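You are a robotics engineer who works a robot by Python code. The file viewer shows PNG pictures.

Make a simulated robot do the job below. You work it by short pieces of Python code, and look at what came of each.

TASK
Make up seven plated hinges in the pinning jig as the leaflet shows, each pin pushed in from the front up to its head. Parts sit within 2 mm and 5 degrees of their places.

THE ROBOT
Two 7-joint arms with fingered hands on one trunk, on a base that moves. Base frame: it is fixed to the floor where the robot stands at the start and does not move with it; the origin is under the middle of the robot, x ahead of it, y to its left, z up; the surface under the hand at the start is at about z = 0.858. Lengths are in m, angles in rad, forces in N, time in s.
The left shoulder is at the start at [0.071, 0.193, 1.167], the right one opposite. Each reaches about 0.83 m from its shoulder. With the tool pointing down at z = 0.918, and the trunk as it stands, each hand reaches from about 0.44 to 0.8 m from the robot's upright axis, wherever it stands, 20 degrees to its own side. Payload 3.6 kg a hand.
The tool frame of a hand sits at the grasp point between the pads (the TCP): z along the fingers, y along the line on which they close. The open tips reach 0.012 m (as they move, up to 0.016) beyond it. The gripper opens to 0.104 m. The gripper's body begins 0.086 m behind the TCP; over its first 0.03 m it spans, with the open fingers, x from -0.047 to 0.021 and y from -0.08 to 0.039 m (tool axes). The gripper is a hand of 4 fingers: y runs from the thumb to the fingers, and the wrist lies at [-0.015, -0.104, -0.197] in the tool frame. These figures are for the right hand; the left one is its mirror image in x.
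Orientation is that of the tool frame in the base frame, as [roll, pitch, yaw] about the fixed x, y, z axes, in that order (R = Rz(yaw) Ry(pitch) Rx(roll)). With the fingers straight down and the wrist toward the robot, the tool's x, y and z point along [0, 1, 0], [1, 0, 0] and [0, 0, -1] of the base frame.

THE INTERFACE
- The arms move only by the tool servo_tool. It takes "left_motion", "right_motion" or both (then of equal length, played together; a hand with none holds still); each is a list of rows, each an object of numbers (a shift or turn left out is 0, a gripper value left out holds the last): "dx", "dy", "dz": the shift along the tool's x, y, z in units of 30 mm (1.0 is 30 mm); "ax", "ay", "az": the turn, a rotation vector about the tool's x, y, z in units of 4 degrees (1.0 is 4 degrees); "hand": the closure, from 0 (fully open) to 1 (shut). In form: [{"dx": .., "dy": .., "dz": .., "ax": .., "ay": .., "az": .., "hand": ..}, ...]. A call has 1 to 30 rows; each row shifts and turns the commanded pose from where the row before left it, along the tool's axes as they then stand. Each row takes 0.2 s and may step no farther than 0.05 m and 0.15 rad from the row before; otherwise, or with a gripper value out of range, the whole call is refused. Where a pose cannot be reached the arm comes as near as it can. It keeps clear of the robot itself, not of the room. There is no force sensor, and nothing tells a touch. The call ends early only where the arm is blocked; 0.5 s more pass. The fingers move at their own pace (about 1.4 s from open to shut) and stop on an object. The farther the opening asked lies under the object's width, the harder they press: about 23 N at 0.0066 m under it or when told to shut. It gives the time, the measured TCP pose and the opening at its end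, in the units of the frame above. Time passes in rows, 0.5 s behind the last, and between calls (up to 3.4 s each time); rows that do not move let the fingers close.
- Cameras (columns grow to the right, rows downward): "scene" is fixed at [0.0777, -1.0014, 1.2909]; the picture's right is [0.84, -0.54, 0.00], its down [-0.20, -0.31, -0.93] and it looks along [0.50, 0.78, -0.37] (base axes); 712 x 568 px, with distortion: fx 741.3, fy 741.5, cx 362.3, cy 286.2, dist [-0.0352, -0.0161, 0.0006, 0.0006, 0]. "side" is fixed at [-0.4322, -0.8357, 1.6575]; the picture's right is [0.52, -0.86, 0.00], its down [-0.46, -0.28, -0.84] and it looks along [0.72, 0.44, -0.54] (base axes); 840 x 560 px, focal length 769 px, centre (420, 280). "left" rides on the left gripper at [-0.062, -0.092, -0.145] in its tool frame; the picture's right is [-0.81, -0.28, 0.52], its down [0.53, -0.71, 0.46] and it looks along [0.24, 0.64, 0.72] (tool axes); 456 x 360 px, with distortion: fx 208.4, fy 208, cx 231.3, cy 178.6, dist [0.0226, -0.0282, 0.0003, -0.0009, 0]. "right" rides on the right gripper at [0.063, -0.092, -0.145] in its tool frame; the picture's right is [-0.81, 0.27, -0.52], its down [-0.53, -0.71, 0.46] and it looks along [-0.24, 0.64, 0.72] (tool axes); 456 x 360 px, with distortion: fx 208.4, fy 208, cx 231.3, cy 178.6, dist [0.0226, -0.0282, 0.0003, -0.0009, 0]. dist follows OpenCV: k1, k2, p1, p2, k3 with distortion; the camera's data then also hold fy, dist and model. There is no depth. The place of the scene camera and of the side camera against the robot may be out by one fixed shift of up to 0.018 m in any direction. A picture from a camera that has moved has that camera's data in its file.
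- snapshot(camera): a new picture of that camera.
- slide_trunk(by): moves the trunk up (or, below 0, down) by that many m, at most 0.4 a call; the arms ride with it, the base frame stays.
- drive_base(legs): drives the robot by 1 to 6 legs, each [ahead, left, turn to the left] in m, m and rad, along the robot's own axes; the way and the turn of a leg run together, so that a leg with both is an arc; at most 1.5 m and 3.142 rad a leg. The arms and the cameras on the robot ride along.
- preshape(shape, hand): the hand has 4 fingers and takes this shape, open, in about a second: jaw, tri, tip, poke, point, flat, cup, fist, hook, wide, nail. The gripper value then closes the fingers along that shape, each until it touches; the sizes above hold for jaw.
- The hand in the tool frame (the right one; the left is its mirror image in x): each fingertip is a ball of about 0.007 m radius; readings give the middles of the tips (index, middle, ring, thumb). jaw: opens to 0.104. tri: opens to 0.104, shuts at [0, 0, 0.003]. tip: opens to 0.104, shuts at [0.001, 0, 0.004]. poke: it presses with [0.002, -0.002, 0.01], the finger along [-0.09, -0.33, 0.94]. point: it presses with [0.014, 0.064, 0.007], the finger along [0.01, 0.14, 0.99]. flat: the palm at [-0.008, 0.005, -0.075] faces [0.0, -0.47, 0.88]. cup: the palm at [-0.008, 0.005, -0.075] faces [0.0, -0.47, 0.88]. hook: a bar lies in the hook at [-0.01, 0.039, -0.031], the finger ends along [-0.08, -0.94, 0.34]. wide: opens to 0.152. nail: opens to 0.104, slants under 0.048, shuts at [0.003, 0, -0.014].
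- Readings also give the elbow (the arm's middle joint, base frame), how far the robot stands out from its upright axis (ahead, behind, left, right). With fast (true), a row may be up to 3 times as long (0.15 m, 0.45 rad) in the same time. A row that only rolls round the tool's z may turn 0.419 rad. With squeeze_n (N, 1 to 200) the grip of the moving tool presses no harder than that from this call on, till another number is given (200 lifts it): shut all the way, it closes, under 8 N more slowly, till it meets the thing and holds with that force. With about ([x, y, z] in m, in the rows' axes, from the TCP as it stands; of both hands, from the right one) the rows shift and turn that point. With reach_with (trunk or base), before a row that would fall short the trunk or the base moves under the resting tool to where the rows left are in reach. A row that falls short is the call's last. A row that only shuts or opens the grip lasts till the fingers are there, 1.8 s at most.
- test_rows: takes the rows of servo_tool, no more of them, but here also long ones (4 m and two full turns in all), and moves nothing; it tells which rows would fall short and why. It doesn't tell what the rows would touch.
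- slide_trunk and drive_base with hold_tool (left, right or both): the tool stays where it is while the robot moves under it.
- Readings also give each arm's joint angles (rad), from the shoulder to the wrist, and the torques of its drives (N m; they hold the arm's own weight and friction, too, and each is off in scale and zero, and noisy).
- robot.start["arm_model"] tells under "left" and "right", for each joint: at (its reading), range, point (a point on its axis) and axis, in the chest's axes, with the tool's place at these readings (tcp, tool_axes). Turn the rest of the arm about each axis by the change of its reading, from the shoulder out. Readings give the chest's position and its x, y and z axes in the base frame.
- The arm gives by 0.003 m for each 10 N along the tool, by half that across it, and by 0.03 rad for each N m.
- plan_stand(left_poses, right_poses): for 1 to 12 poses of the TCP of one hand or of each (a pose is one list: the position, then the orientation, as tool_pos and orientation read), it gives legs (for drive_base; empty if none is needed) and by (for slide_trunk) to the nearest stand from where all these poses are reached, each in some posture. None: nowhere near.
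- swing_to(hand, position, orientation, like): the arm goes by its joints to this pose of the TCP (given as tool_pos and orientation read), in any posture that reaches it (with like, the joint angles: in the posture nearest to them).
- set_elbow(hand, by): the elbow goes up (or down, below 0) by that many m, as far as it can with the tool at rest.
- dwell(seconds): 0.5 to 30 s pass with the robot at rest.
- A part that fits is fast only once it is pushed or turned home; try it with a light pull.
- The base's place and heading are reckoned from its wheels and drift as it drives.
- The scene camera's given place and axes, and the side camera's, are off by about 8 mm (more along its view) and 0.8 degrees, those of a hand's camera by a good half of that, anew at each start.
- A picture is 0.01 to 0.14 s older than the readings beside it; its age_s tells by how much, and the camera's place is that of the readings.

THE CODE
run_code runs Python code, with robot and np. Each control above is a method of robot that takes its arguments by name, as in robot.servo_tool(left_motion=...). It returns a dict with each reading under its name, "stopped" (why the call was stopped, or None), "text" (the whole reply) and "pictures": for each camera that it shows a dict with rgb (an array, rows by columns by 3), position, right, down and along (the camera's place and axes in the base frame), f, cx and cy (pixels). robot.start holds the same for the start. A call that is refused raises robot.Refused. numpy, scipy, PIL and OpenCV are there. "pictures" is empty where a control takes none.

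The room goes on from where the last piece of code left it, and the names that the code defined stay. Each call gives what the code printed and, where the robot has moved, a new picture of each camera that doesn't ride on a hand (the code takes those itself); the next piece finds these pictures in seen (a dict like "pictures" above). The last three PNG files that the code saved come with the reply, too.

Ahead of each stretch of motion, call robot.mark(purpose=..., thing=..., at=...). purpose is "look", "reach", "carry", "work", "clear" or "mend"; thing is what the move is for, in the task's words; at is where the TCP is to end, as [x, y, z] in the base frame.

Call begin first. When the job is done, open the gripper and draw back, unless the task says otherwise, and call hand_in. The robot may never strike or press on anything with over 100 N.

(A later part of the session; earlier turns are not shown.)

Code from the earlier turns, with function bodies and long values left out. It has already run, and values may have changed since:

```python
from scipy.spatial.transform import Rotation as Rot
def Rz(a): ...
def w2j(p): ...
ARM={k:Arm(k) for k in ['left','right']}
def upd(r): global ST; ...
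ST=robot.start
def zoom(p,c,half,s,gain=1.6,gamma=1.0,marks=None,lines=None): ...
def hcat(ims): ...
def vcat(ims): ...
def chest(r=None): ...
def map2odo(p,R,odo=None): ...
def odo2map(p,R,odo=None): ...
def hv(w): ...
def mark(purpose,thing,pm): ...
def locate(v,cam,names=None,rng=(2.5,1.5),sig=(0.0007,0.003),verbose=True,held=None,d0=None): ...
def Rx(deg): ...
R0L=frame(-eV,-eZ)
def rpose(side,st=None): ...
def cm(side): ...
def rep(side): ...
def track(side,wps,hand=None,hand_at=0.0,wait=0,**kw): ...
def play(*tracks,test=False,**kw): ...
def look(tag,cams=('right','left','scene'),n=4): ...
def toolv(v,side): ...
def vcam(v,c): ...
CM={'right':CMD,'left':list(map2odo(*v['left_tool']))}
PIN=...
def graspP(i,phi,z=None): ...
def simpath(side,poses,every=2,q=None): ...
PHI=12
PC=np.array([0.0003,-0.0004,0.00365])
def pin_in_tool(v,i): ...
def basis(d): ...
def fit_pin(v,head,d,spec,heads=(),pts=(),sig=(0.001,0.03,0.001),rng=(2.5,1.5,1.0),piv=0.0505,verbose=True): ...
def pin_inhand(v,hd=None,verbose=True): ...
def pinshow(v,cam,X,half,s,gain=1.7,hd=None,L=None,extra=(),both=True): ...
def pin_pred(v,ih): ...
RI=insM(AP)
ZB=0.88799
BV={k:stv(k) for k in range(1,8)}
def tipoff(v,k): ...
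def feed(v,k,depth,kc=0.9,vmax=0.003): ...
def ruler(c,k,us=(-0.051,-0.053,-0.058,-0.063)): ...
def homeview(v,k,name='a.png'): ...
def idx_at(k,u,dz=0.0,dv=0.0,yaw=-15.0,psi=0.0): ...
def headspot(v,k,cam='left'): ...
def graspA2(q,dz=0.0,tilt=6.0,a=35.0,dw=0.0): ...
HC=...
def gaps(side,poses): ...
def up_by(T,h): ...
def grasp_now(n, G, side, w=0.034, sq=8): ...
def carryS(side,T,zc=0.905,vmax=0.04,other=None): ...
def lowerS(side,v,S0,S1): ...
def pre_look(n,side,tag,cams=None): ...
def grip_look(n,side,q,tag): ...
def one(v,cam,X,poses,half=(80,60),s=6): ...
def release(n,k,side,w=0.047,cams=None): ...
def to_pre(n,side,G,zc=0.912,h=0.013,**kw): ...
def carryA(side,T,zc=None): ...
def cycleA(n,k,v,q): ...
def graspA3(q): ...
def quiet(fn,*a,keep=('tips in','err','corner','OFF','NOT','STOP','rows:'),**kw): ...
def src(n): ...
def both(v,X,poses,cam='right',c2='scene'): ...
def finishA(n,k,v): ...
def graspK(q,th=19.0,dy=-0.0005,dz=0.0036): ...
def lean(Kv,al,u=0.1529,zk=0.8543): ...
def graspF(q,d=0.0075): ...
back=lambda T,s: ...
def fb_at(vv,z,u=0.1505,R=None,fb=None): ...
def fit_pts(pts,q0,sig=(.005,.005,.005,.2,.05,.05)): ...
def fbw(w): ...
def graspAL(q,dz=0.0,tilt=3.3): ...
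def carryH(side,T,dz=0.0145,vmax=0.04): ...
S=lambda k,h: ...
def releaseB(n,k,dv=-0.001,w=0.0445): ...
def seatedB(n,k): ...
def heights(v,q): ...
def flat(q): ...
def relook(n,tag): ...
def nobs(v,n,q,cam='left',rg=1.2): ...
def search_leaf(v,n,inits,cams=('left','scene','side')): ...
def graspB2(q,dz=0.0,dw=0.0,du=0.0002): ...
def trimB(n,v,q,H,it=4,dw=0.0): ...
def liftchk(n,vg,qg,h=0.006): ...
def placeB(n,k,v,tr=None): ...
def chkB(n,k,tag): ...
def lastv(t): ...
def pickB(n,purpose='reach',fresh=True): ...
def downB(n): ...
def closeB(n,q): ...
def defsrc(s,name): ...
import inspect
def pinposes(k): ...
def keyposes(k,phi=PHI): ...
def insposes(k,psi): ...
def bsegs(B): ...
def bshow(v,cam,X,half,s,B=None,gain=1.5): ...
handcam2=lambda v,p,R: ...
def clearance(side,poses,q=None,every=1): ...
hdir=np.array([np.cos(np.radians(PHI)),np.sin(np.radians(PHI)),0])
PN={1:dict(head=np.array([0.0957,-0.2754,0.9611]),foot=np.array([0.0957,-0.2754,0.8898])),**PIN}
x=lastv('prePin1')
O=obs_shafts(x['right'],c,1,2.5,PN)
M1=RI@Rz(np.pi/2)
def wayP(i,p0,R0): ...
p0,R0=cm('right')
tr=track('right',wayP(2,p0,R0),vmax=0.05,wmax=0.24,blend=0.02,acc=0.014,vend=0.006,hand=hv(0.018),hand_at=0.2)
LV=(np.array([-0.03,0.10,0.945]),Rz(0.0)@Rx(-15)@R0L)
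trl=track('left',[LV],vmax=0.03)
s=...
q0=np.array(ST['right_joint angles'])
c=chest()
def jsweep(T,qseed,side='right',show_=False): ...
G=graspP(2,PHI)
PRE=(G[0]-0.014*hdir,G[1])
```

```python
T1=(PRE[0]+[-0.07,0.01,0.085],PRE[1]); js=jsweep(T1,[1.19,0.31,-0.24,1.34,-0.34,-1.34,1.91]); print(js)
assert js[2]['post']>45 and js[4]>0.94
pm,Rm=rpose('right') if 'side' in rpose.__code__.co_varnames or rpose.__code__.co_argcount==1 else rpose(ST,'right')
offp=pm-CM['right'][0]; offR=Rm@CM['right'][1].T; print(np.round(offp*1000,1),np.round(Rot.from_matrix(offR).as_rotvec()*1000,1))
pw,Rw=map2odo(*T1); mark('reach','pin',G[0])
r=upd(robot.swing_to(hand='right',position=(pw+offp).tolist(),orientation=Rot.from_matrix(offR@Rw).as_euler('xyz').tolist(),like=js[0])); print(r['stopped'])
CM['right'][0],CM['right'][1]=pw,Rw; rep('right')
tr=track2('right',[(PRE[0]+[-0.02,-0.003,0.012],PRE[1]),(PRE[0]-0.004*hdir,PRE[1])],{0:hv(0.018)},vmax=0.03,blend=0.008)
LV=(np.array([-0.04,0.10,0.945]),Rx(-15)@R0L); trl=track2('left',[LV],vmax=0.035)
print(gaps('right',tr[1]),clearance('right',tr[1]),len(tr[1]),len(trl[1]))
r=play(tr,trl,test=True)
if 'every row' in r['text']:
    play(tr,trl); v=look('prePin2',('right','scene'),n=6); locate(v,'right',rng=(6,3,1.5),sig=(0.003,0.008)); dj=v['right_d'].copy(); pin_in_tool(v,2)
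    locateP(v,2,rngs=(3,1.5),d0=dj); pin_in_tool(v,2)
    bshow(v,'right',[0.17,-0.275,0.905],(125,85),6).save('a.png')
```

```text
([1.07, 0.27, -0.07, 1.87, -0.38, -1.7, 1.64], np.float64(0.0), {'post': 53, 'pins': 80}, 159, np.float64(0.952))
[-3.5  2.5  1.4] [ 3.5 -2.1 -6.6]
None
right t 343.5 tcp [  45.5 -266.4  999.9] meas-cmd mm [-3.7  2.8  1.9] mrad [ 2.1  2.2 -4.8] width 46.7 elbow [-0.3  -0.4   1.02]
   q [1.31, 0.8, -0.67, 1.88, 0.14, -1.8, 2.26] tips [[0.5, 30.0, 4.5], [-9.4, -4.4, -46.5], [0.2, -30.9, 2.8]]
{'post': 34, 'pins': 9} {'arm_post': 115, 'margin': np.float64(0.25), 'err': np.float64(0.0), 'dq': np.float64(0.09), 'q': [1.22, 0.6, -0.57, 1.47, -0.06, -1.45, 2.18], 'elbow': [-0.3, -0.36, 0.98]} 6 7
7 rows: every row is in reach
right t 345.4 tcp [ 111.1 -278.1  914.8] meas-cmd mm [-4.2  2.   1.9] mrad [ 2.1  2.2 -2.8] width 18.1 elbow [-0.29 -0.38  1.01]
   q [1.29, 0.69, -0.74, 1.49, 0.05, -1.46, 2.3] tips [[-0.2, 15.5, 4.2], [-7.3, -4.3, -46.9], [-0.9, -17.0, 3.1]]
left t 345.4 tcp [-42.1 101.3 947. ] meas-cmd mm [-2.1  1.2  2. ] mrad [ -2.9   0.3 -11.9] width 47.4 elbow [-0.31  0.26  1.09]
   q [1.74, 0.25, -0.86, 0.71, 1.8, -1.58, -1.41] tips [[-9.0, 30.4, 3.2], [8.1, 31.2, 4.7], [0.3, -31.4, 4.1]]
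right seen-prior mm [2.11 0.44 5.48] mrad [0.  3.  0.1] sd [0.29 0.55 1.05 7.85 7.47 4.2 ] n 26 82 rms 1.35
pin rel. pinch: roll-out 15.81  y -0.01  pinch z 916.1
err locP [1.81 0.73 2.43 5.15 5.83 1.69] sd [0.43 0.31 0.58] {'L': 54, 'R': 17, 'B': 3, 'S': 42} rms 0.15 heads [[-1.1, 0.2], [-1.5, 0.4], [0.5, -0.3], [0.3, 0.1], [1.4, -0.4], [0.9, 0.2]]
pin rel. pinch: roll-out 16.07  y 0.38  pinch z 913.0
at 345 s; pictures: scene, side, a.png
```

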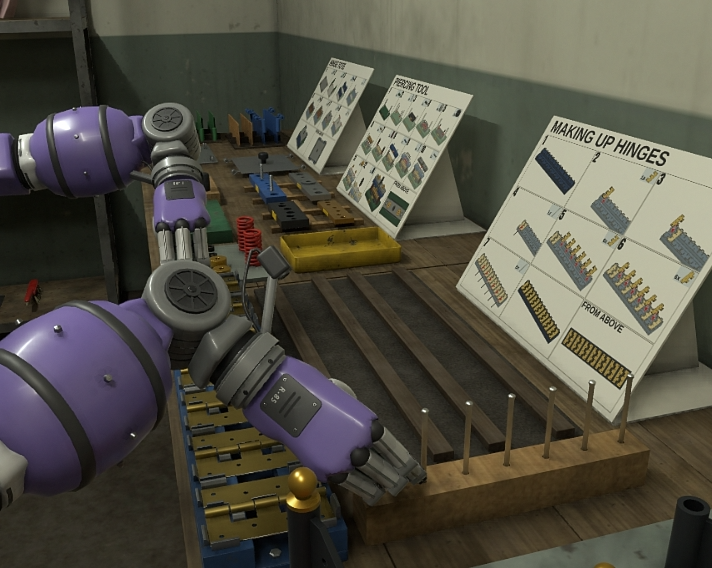

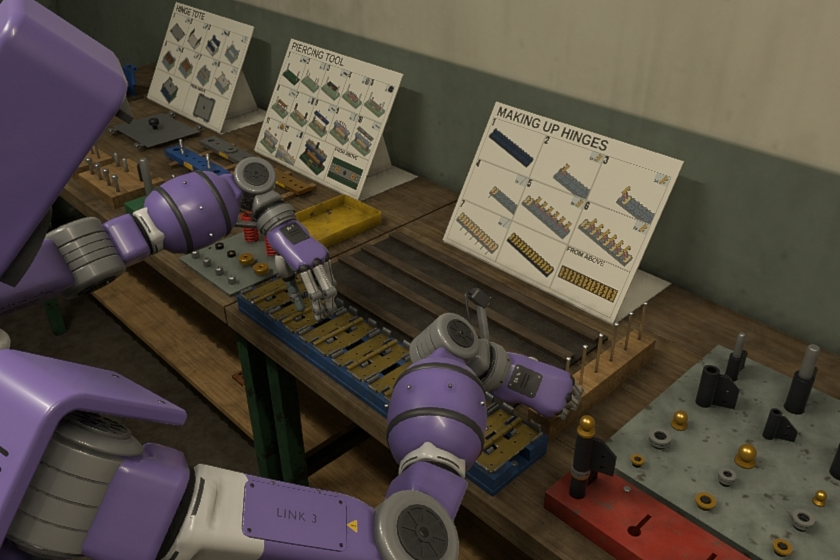

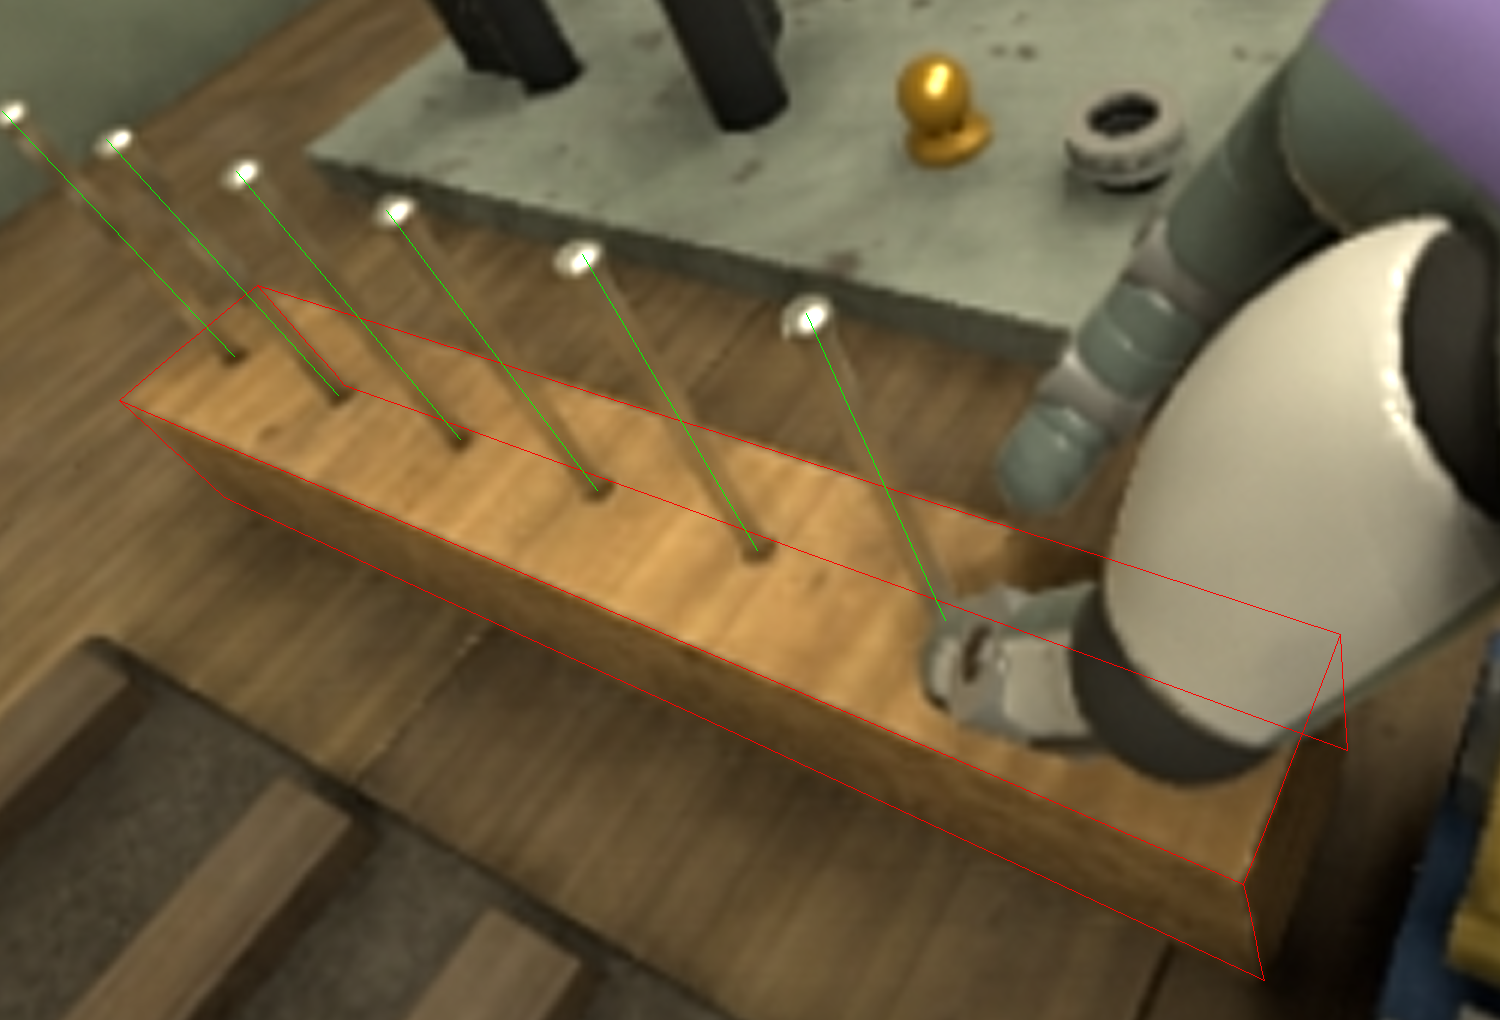

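```python
PIN[1]=PN[1]
for t in ('prePin1','atPin1','gripPin1'):
    y=dict(lastv(t)); print(t); pin_in_tool(y,1); locateP(y,1,d0=y['right_d'],rngs=(2.5,1.5),verbose=False); pin_in_tool(y,1)
del PIN[1]
for t in ('gripPin1','liftPin1','chkPin1','dwellPin1','hovPin1','entPin1','inPin1'):
    y=lastv(t)
    if 'pin' in y: print(t,end=' '); pin_inhand(y)
ims=[]
for t in ('atPin1','gripPin1','liftPin1'):
    y=lastv(t); p,R=toolv(y,'right'); ims.append(zoom(y['right'],vcam(y,'right').proj(p+R@PC),(40,40),6.5,1.5))
hcat(ims).save('a.png')
```

```text
prePin1
pin rel. pinch: roll-out 12.45  y 0.35  pinch z 911.5
pin rel. pinch: roll-out 12.69  y 0.66  pinch z 911.6
atPin1
pin rel. pinch: roll-out 1.01  y 0.36  pinch z 910.7
pin rel. pinch: roll-out 1.37  y 0.54  pinch z 911.0
gripPin1
pin rel. pinch: roll-out 0.22  y -0.14  pinch z 910.9
pin rel. pinch: roll-out 0.77  y 0.10  pinch z 911.2
gripPin1   t 84.5 in hand: s 50.74 roll-out -0.03 y -1.49 | a 44.37 yaw 2.15
liftPin1   t 85.5 in hand: s 50.08 roll-out 0.15 y -1.36 | a 42.67 yaw 1.59
chkPin1   t 89.2 in hand: s 50.47 roll-out 1.73 y -0.78 | a 43.20 yaw -0.52
dwellPin1   t 93.6 in hand: s 49.76 roll-out 1.45 y -0.85 | a 44.20 yaw 0.27
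hovPin1   t 95.8 in hand: s 49.75 roll-out 1.69 y -0.92 | a 44.33 yaw 0.34
entPin1   t 96.9 in hand: s 49.74 roll-out 1.90 y -0.86 | a 44.51 yaw 0.64
inPin1   t 98.3 in hand: s 49.74 roll-out 1.59 y -0.42 | a 44.50 yaw 0.49
at 345 s; pictures: a.png
```

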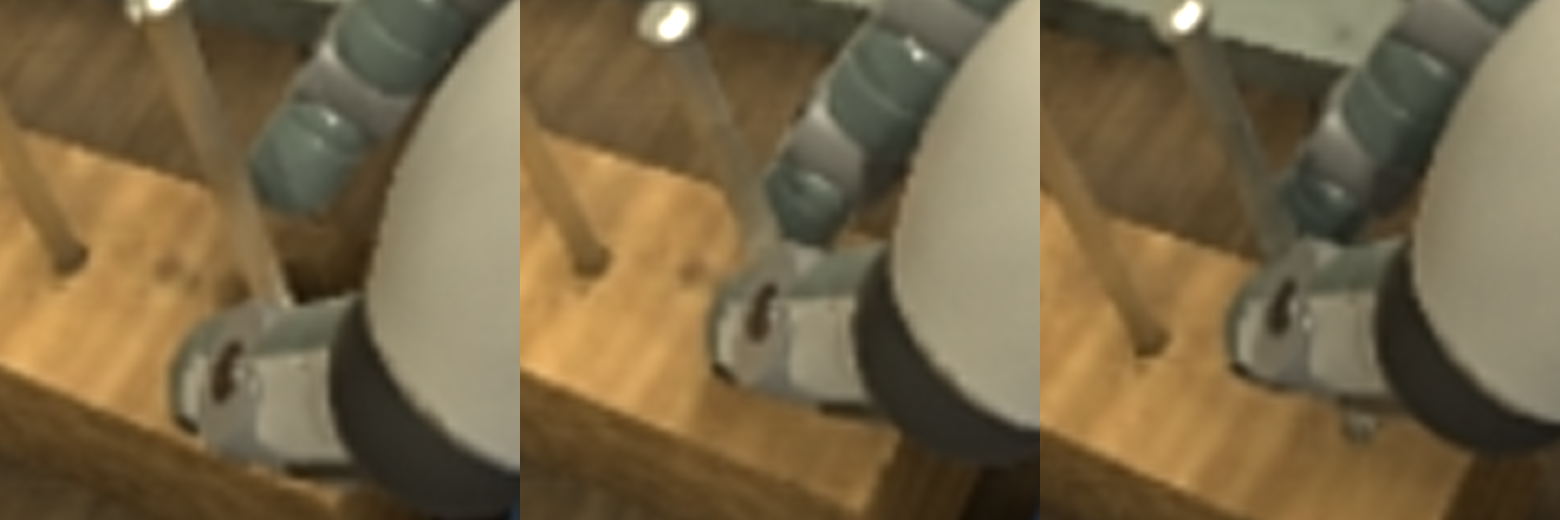

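```python
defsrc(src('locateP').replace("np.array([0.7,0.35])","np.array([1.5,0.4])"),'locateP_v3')
s='''
OUT=np.array([np.sqrt(.5),0,np.sqrt(.5)])
def gripT(i,phi=None):
    R=pickM(AP,PHI if phi is None else phi); return pin_at(i,ZCOM)-R@(PC+0.0005*OUT+[0,-0.0008,0]),R
def pin_err(v,i):
    p,R=toolv(v,'right'); X=R.T@(pin_at(i,(p+R@PC)[2])-p)-PC; e=np.array([X@OUT-0.0005,X[1]+0.0008,(p+R@PC)[2]-ZCOM])*1000; print('err pin',np.round(e,2)); return e
def takeP(i,v,phi=None):
    T=gripT(i,phi); absorb(v,'right',0.9,[.3,.3,.4]); p0,R0=cm('right'); h=T[1]@OUT
    play(track2('right',[(T[0]-0.008*h,T[1]),(T[0]-0.0003*h,T[1])],vmax=0.007,blend=0.002,vstart=0.004,vend=0.003,acc=0.004))
    v=look('atPin%d'%i,('right',),n=6); locateP(v,i,rngs=(3,1.5),sig=(0.0012,0.004)); e=pin_err(v,i)
    if np.abs(e).max()>2.5: print('AT OFF'); return v,None,False
    p0,R0=cm('right'); d=R0@(0.85*e[0]*OUT+[0,0.6*e[1],0])/1000-[0,0,0.6*e[2]/1000]; 
    if abs(e[0])<0.45 and abs(e[1])<0.8 and abs(e[2])<0.9: gr('right',hv(0.002),squeeze_n=4)
    else: gr_at('right',(p0+d,R0),hv(0.002),squeeze_n=4)
    v=look('gripPin%d'%i,('right',),n=6); locateP(v,i+1 if i<7 else i,rngs=(2.5,1.5),sig=(0.001,0.004),d0=np.r_[VIEWS[-2]['right_d']]); pin_err(v,i)
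    fit_pin(v,PIN[i]['head'],(PIN[i]['foot']-PIN[i]['head'])/np.linalg.norm(PIN[i]['foot']-PIN[i]['head']),{'right':[(0.008,0.04)]},heads=('right',),sig=(0.0007,0.02,0.0007),rng=(2,1.2)); ih=pin_inhand(v)
    return v,ih,True
def pinpic(v,half=(40,40),s=6.5):
    p,R=toolv(v,'right'); return zoom(v['right'],vcam(v,'right').proj(p+R@(PC+0.012*np.array([.707,0,-.707]))),half,s,1.5)
'''
defsrc(s,'takeP_v1')
i=2; v,ih,ok=takeP(i,v); print(ok,ST['right_grip_width'],ST['right_fingertips'])
hcat([pinpic(lastv('gripPin1')),pinpic(lastv('atPin2')),pinpic(v)]).save('a.png')
```

```text
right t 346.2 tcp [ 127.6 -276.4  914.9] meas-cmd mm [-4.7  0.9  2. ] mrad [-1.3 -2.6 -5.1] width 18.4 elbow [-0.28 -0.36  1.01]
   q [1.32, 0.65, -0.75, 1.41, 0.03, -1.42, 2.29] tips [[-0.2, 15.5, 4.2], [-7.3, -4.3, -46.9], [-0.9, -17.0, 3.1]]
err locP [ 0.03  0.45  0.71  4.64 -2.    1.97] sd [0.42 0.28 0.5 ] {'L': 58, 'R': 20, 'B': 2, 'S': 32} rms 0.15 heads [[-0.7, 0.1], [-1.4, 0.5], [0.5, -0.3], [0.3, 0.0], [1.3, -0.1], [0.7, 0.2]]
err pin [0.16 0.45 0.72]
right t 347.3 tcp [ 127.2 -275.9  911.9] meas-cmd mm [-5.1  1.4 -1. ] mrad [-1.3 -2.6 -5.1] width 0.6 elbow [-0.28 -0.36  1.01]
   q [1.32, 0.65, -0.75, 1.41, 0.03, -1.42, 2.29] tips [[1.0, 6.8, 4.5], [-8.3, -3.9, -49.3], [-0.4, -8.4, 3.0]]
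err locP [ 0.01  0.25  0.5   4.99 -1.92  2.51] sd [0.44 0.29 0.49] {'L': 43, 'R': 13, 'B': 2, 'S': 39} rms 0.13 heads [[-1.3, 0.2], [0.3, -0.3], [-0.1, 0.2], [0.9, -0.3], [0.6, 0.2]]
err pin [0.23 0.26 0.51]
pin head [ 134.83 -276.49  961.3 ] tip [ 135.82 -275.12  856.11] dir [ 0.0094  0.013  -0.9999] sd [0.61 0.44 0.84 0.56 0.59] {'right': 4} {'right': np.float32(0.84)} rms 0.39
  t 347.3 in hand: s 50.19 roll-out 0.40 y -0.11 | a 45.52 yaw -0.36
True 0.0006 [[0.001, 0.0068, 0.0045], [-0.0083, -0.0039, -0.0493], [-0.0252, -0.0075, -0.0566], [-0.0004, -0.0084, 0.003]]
at 347 s; pictures: scene, side, a.png
```

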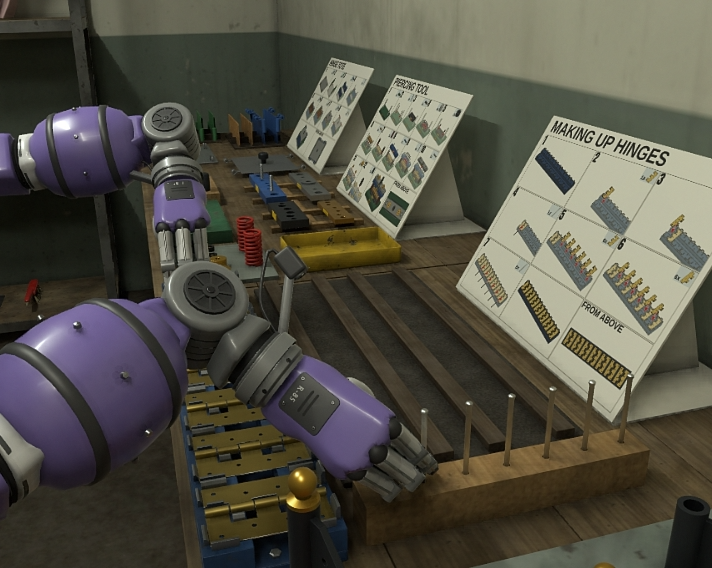

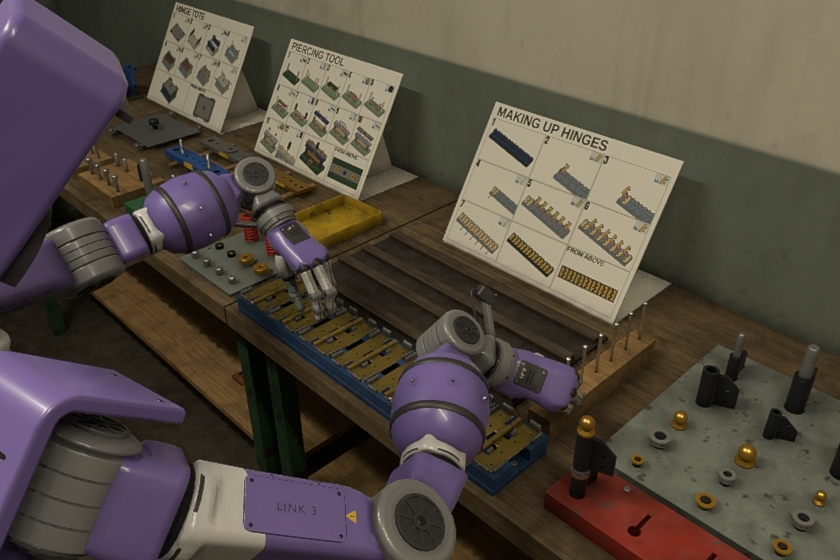

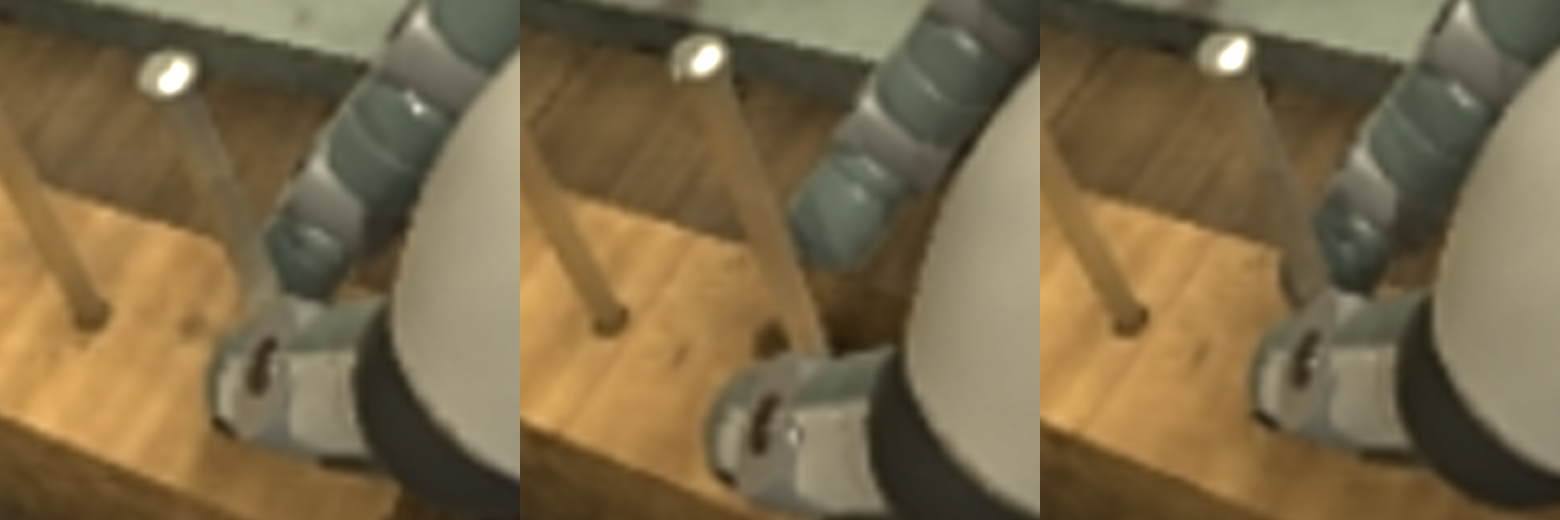

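```python
s='''
def carryP(i,k,ih,run=True,mid=None,psi=None):
    p0,R0=cm('right'); K0=insM(AP,PSI if psi is None else psi); Hv=at_tip(ih,k,-0.063,R0=K0); P=PIN.pop(i)
    if mid is None: mid=np.array([-0.025,max(0.5*(p0[1]+Hv[0][1])-0.02,-0.235),0.985])
    w=[(p0+[0,0,0.053],R0),(mid,M1),(Hv[0]+[-0.008,0,0.035],Hv[1]),(Hv[0]+[-0.007,0,0.001],Hv[1]),Hv]
    a=plan2([(p0,R0)]+w,vmax=0.05,wmax=0.24,acc=0.013,blend=0.007,vstart=0.004,vend=0.004); tr=('right',[map2odo(*T) for T in a],{})
    tips=np.array([p+R@(ih[0]+PL*ih[1]) for p,R in a]); inh=tips[:,2]<0.893; inh&=tips[:,0]>0.08
    g=gaps('right',tr[1]); cl=clearance('right',tr[1]); print(len(a),g,cl,'drift in hole %.2f'%(1000*np.abs(tips[inh,:2]-tips[0,:2]).max()))
    r=play(tr,test=True,fast=True)
    if not(run and 'every row' in r['text'] and g['post']>22 and cl['arm_post']>25 and cl['err']<0.002): PIN[i]=P; print('NOT RUN'); return False
    mark('carry','pin',Hv[0]); play(tr,fast=True); return True
'''
defsrc(s,'carryP_v1')
IH0=(PC+0.0012*OUT+[0,-0.0005,0]+0.0500*np.array([np.sqrt(.5),0,-np.sqrt(.5)]),np.array([-np.sqrt(.5),0,np.sqrt(.5)]))
k=5; ok=carryP(2,k,IH0,run=False)
```

```text
20 {'post': 42, 'pins': 32} {'arm_post': 110, 'margin': np.float64(0.16), 'err': np.float64(0.0), 'dq': np.float64(0.25), 'q': [1.71, 0.75, -1.53, 2.21, 0.63, -1.44, -0.36], 'elbow': [-0.25, -0.38, 1.08]} drift in hole 0.00
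20 rows: every row is in reach
NOT RUN
at 347 s; pictures: scene, side
```

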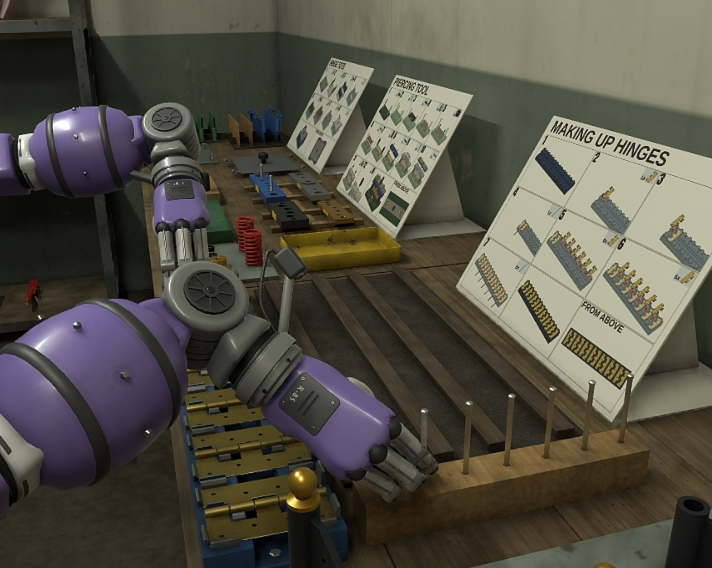

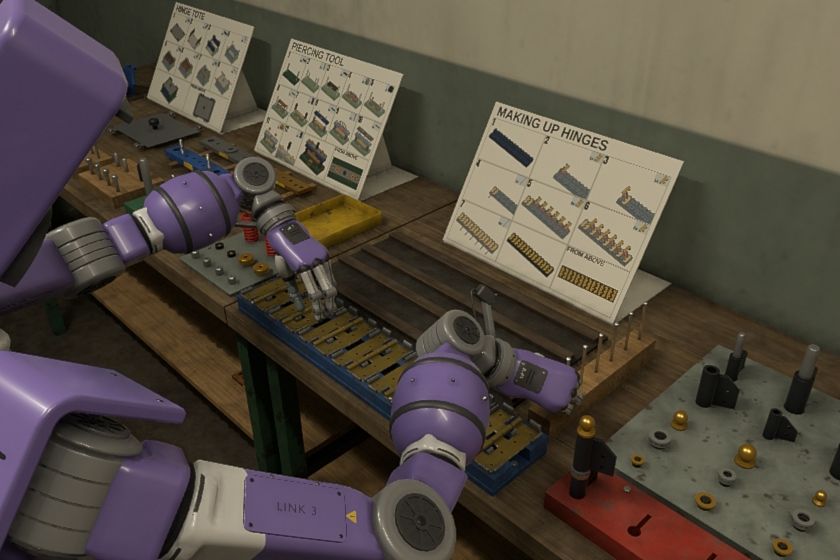

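```python
s=src('carryP').replace("w=[(p0+[0,0,0.053],R0),(mid,M1)","w=[(p0+[0,0,0.056],R0),(mid,M1)").replace("a=plan2([(p0,R0)]+w,vmax=0.05,wmax=0.24,acc=0.013,blend=0.007,vstart=0.004,vend=0.004)","a=[(p0+[0,0,z],R0) for z in (0.005,0.016,0.031,0.045)]; a+=plan2([a[-1]]+w,vmax=0.05,wmax=0.24,acc=0.012,blend=0.006,vstart=0.011,vend=0.004)")
defsrc(s,'carryP_v2')
SPECR={'right':[(0.008,0.04),(0.09,0.101)],'left':[(0.004,0.016),(0.068,0.101)],'scene':[(0.004,0.03),(0.066,0.101)]}
ok=carryP(2,k,IH0)
if ok:
    v=look('hovPin2',('right','left','scene'),n=8); locate(v,'right',rng=(6,3,1.5),sig=(0.003,0.008)); locate(v,'left',rng=(5,3,1.5),sig=(0.003,0.008))
    fit_pin(v,*pin_pred(v,IH0),SPECR,heads=('right',),sig=(0.0009,0.025,0.001),rng=(2.5,1.5,1.0)); ih=pin_inhand(v); print(np.round(tipoff(v,k)*1000,2))
    X=[-0.10,BV[k],ZB]
    vcat([pinshow(v,'right',X,(75,60),5.3),pinshow(v,'left',X,(50,25),8),pinshow(v,'scene',X,(75,25),5.3)]).save('a.png')
```

```text
23 {'post': 42, 'pins': 32} {'arm_post': 109, 'margin': np.float64(0.15), 'err': np.float64(0.0), 'dq': np.float64(0.25), 'q': [1.69, 0.75, -1.5, 2.21, 0.62, -1.45, -0.37], 'elbow': [-0.25, -0.38, 1.08]} drift in hole 0.00
23 rows: every row is in reach
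right t 352.4 tcp [-124.8  -81.3  889.8] meas-cmd mm [-4.2  2.9 -0.9] mrad [-0.2 -1.2 -6.7] width 0.4 elbow [-0.24 -0.37  1.1 ]
   q [1.8, 0.74, -1.63, 2.22, 0.64, -1.42, -0.28] tips [[1.0, 6.8, 4.5], [-7.5, -2.2, -54.3], [1.0, -7.6, 3.2]]
right seen-prior mm [-0.55  0.04 -2.02] mrad [ 0.6 -1.7 -1.1] sd [0.48 0.4  0.42 1.53 2.79 2.91] n 129 163 rms 0.95
left seen-prior mm [0.01 0.06 1.37] mrad [ 1.4 -2.4 -4.2] sd [0.23 0.13 0.41 1.78 4.2  1.21] n 181 342 rms 0.92
pin head [-169.51  -84.55  885.39] tip [-64.4  -87.64 888.2 ] dir [ 0.9992 -0.0293  0.0268] sd [0.26 0.13 0.39 0.21 0.43] {'right': 7, 'left': 5, 'scene': 12} {'right': np.float32(0.6)} rms 0.43
  t 352.4 in hand: s 50.81 roll-out -0.09 y 0.01 | a 44.75 yaw -2.15
[-13.4   -0.4    0.21]
at 352 s; pictures: scene, side, a.png
```

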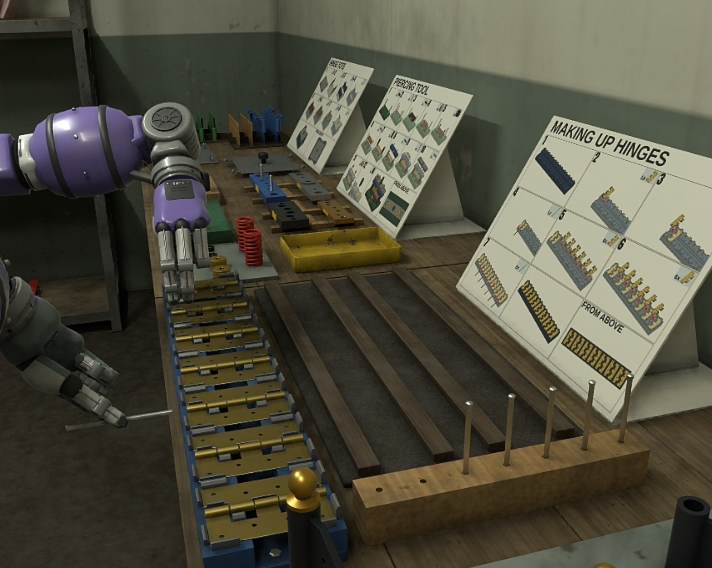

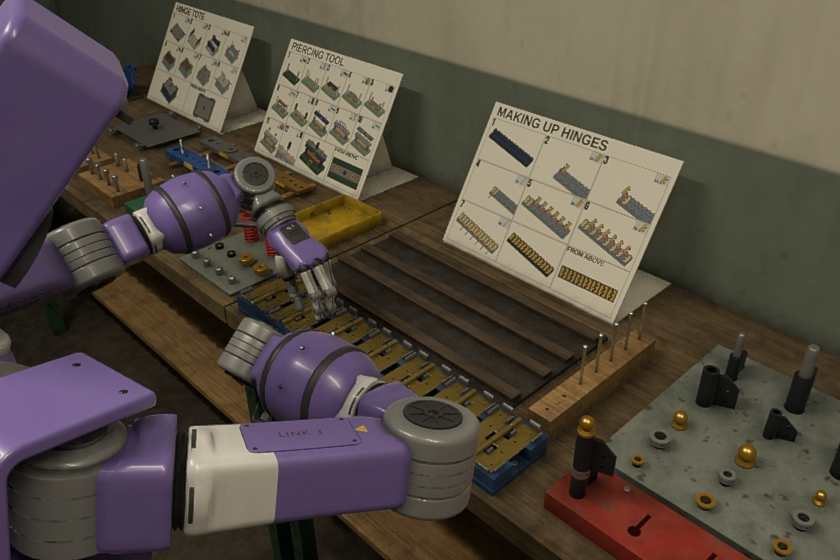

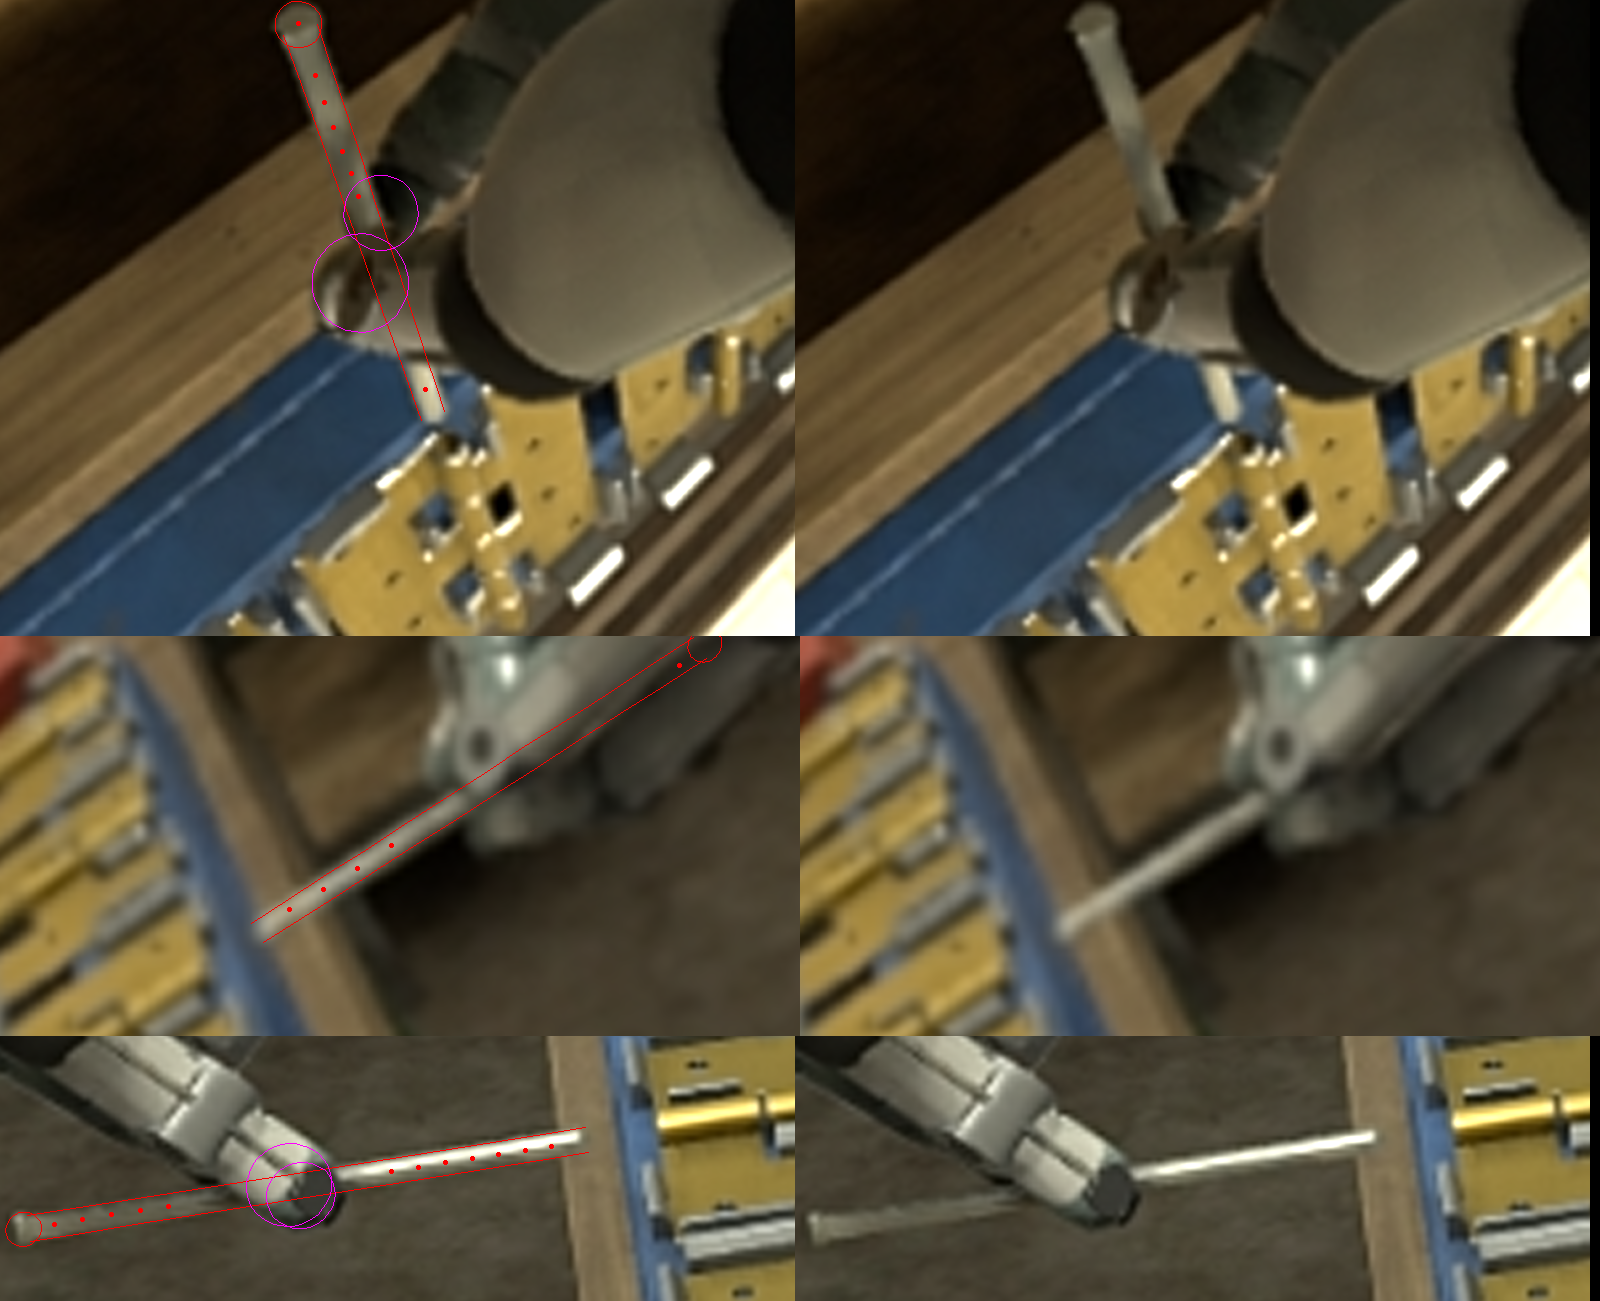

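```python
SPECR={'right':[(0.008,0.04),(0.09,0.101)],'left':[(0.068,0.101)],'scene':[(0.004,0.03),(0.066,0.101)]}
s='''
def nearP(i,k,v,ih,u=-0.0540):
    absorb(v,'right',0.95,[.5,.5,.5]); T=at_tip(ih,k,u,R0=cm('right')[1]); mark('work','pin',at_tip(ih,k,-0.014,R0=T[1])[0])
    play(('right',[map2odo(T[0]-[0.0065,0,0],T[1]),map2odo(T[0]-[0.003,0,0],T[1]),map2odo(*T)],{}))
    return seeP('nearPin%d'%i,k,ih)
def seeP(tag,k,ih,spec=None,sig=(0.0006,0.012,0.0007),rng=(1.5,1.0),name='a.png',lsig=0.001):
    v=look(tag,('right','left','scene'),n=8); locate(v,'right',rng=(3,1.5) if lsig<0.002 else (6,3,1.5),sig=(lsig,0.004 if lsig<0.002 else 0.008),verbose=False)
    locate(v,'left',rng=(3,1.5),sig=(0.002,0.006),verbose=False,d0=LD[0]); LD[0]=v['left_d'].copy()
    fit_pin(v,*pin_pred(v,ih),spec or SPECR,heads=('right',),sig=sig,rng=rng); ih2=pin_inhand(v)
    print('err hand',np.round(v['right_d']*1000,1),'tip',np.round(tipoff(v,k)*1000,2),'dir',np.round(np.degrees(v['pin'][1][1:]),1))
    h,d=v['pin']; X=h+0.075*d; X=np.array([min(X[0],-0.07),BV[k],ZB]); t=np.linspace(0,2*np.pi,40); ims=[]
    for cam,half,s_ in (('right',(40,28),10),('left',(40,16),10),('scene',(57,16),7)):
        c=vcam(v,cam); ex=[(c.proj(np.c_[np.full(40,-0.051),BV[k]+r*np.cos(t),ZB+r*np.sin(t)]),(0,255,0)) for r in (0.0028,0.0041)]
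        ims.append(pinshow(v,cam,X if cam!='scene' else X-[0.012,0,0],half,s_,1.6,extra=ex))
    vcat(ims).save(name); return v,ih2
'''
defsrc(s,'nearP_v1'); LD=[v['left_d'].copy()]
i=2; v,ih=nearP(i,k,v,ih)
```

```text
right t 353.3 tcp [-115.2  -83.8  891.1] meas-cmd mm [-4.4  1.7  1.1] mrad [ 6.3 -3.7 -5. ] width 0.4 elbow [-0.24 -0.37  1.1 ]
   q [1.82, 0.76, -1.62, 2.19, 0.7, -1.36, -0.34] tips [[1.0, 6.8, 4.5], [-7.5, -2.2, -54.3], [1.0, -7.6, 3.2]]
pin head [-159.35  -86.79  887.71] tip [-54.15 -87.29 888.32] dir [ 1.     -0.0047  0.0058] sd [0.24 0.12 0.34 0.19 0.36] {'right': 7, 'left': 4, 'scene': 12} {'right': np.float32(0.59)} rms 0.51
  t 353.3 in hand: s 50.85 roll-out -0.10 y -0.03 | a 44.72 yaw -2.32
err hand [-0.1  0.2 -0.   5.3 -3.7 -2.5] tip [-3.15 -0.05  0.33] dir [-0.3  0.3]
at 353 s; pictures: scene, side, a.png
```

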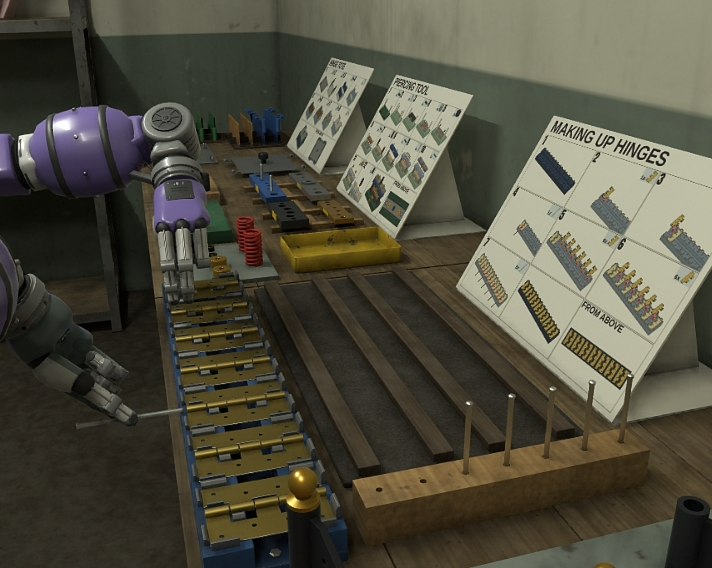

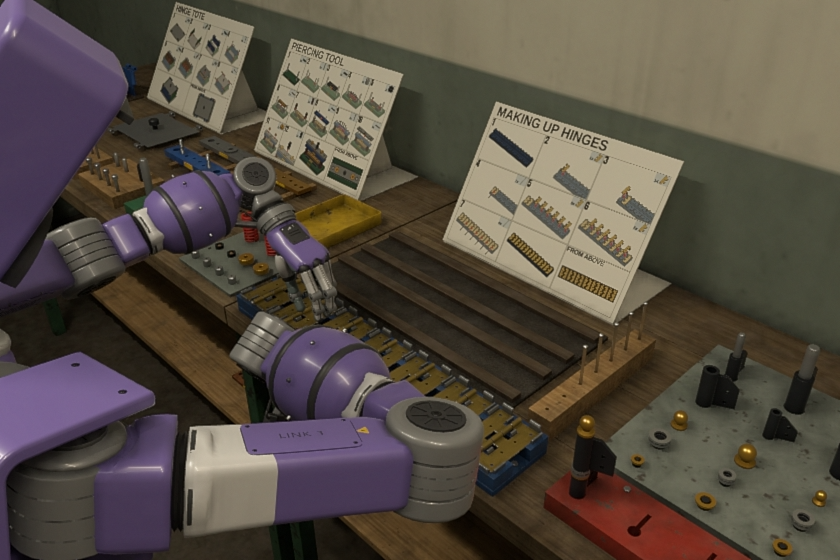

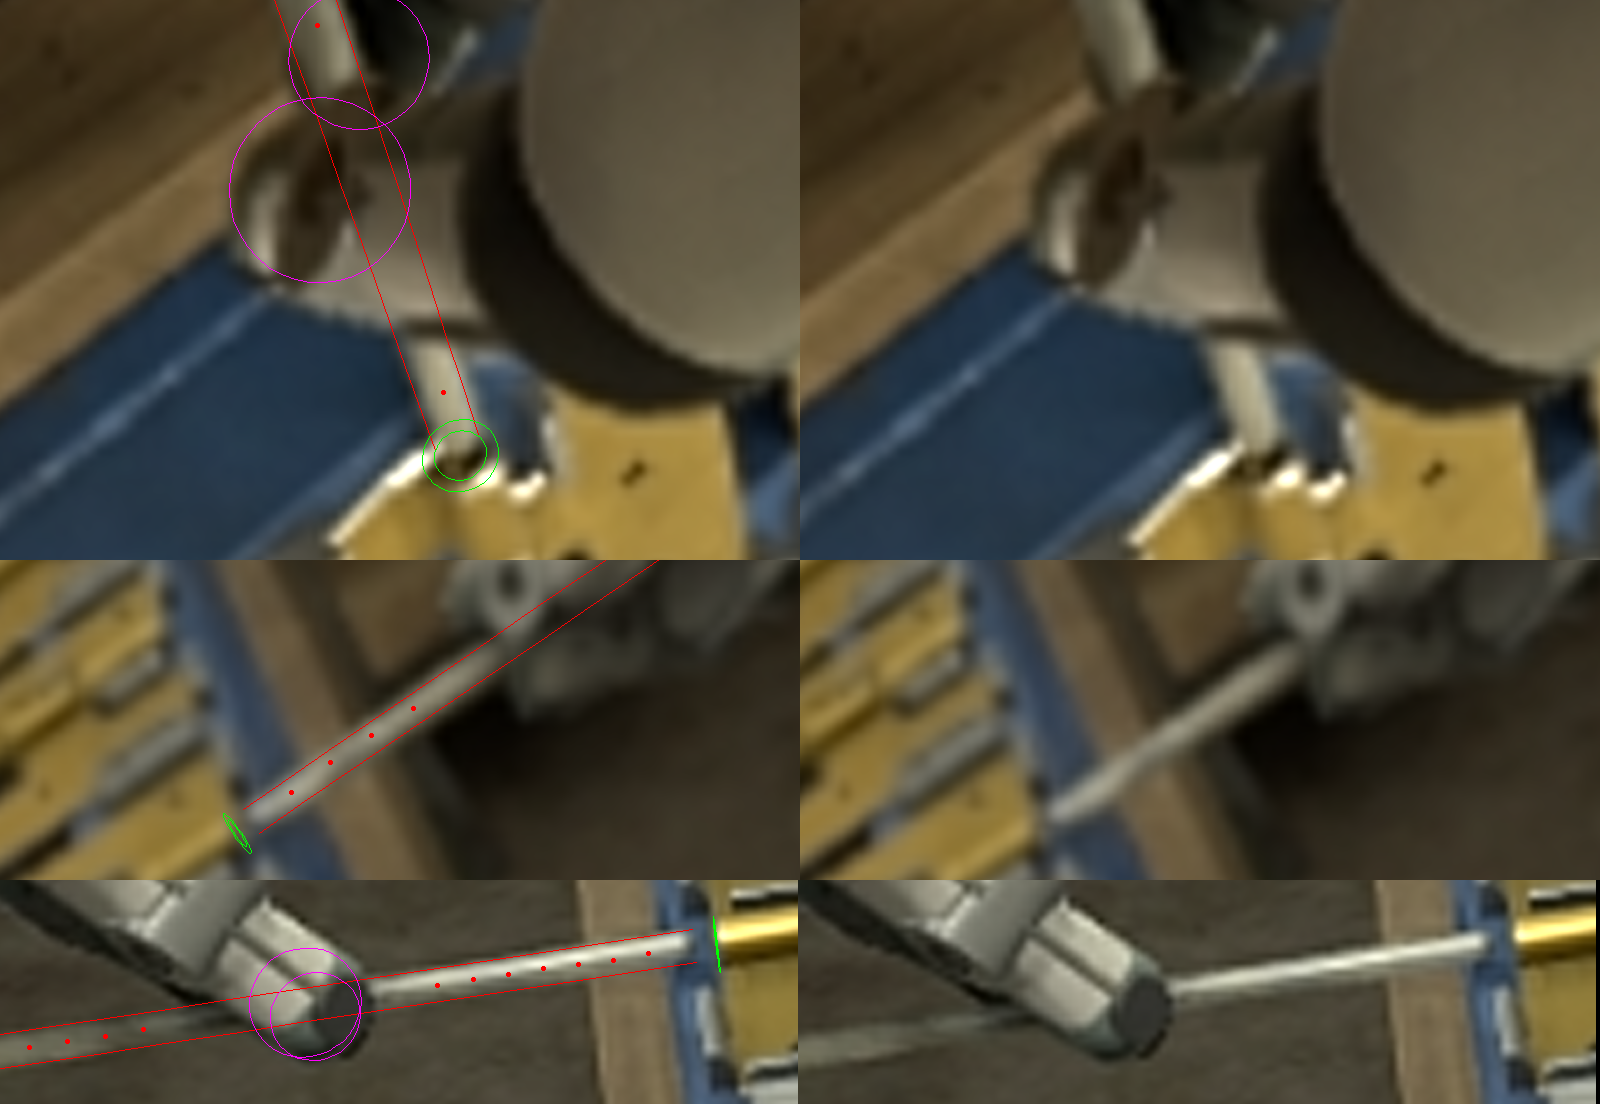

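```python
SPECE={'right':[(0.008,0.04)],'left':[(0.068,0.092)],'scene':[(0.004,0.03),(0.066,0.092)]}
feed(v,k,0.007,kc=0.7,vmax=0.0035)
v,ih2=seeP('entPin%d'%i,k,ih,SPECE)
```

```text
right t 354.4 tcp [-104.1  -81.3  889.9] meas-cmd mm [-3.5  4.1  0.1] mrad [ 6.3 -3.7 -5. ] width 0.4 elbow [-0.25 -0.37  1.11]
   q [1.82, 0.76, -1.61, 2.15, 0.7, -1.34, -0.37] tips [[1.0, 6.8, 4.5], [-7.5, -2.2, -54.3], [1.0, -7.6, 3.2]]
pin head [-149.31  -86.98  887.6 ] tip [-44.12 -87.76 888.23] dir [ 1.     -0.0075  0.006 ] sd [0.27 0.14 0.39 0.23 0.37] {'right': 6, 'left': 3, 'scene': 10} {'right': np.float32(0.54)} rms 0.54
  t 354.4 in hand: s 50.60 roll-out 0.01 y -0.04 | a 44.81 yaw -2.49
err hand [-0.5 -0.1  0.2  7.3 -3.5 -1.9] tip [ 6.88 -0.53  0.24] dir [-0.4  0.3]
at 354 s; pictures: scene, side, a.png
```

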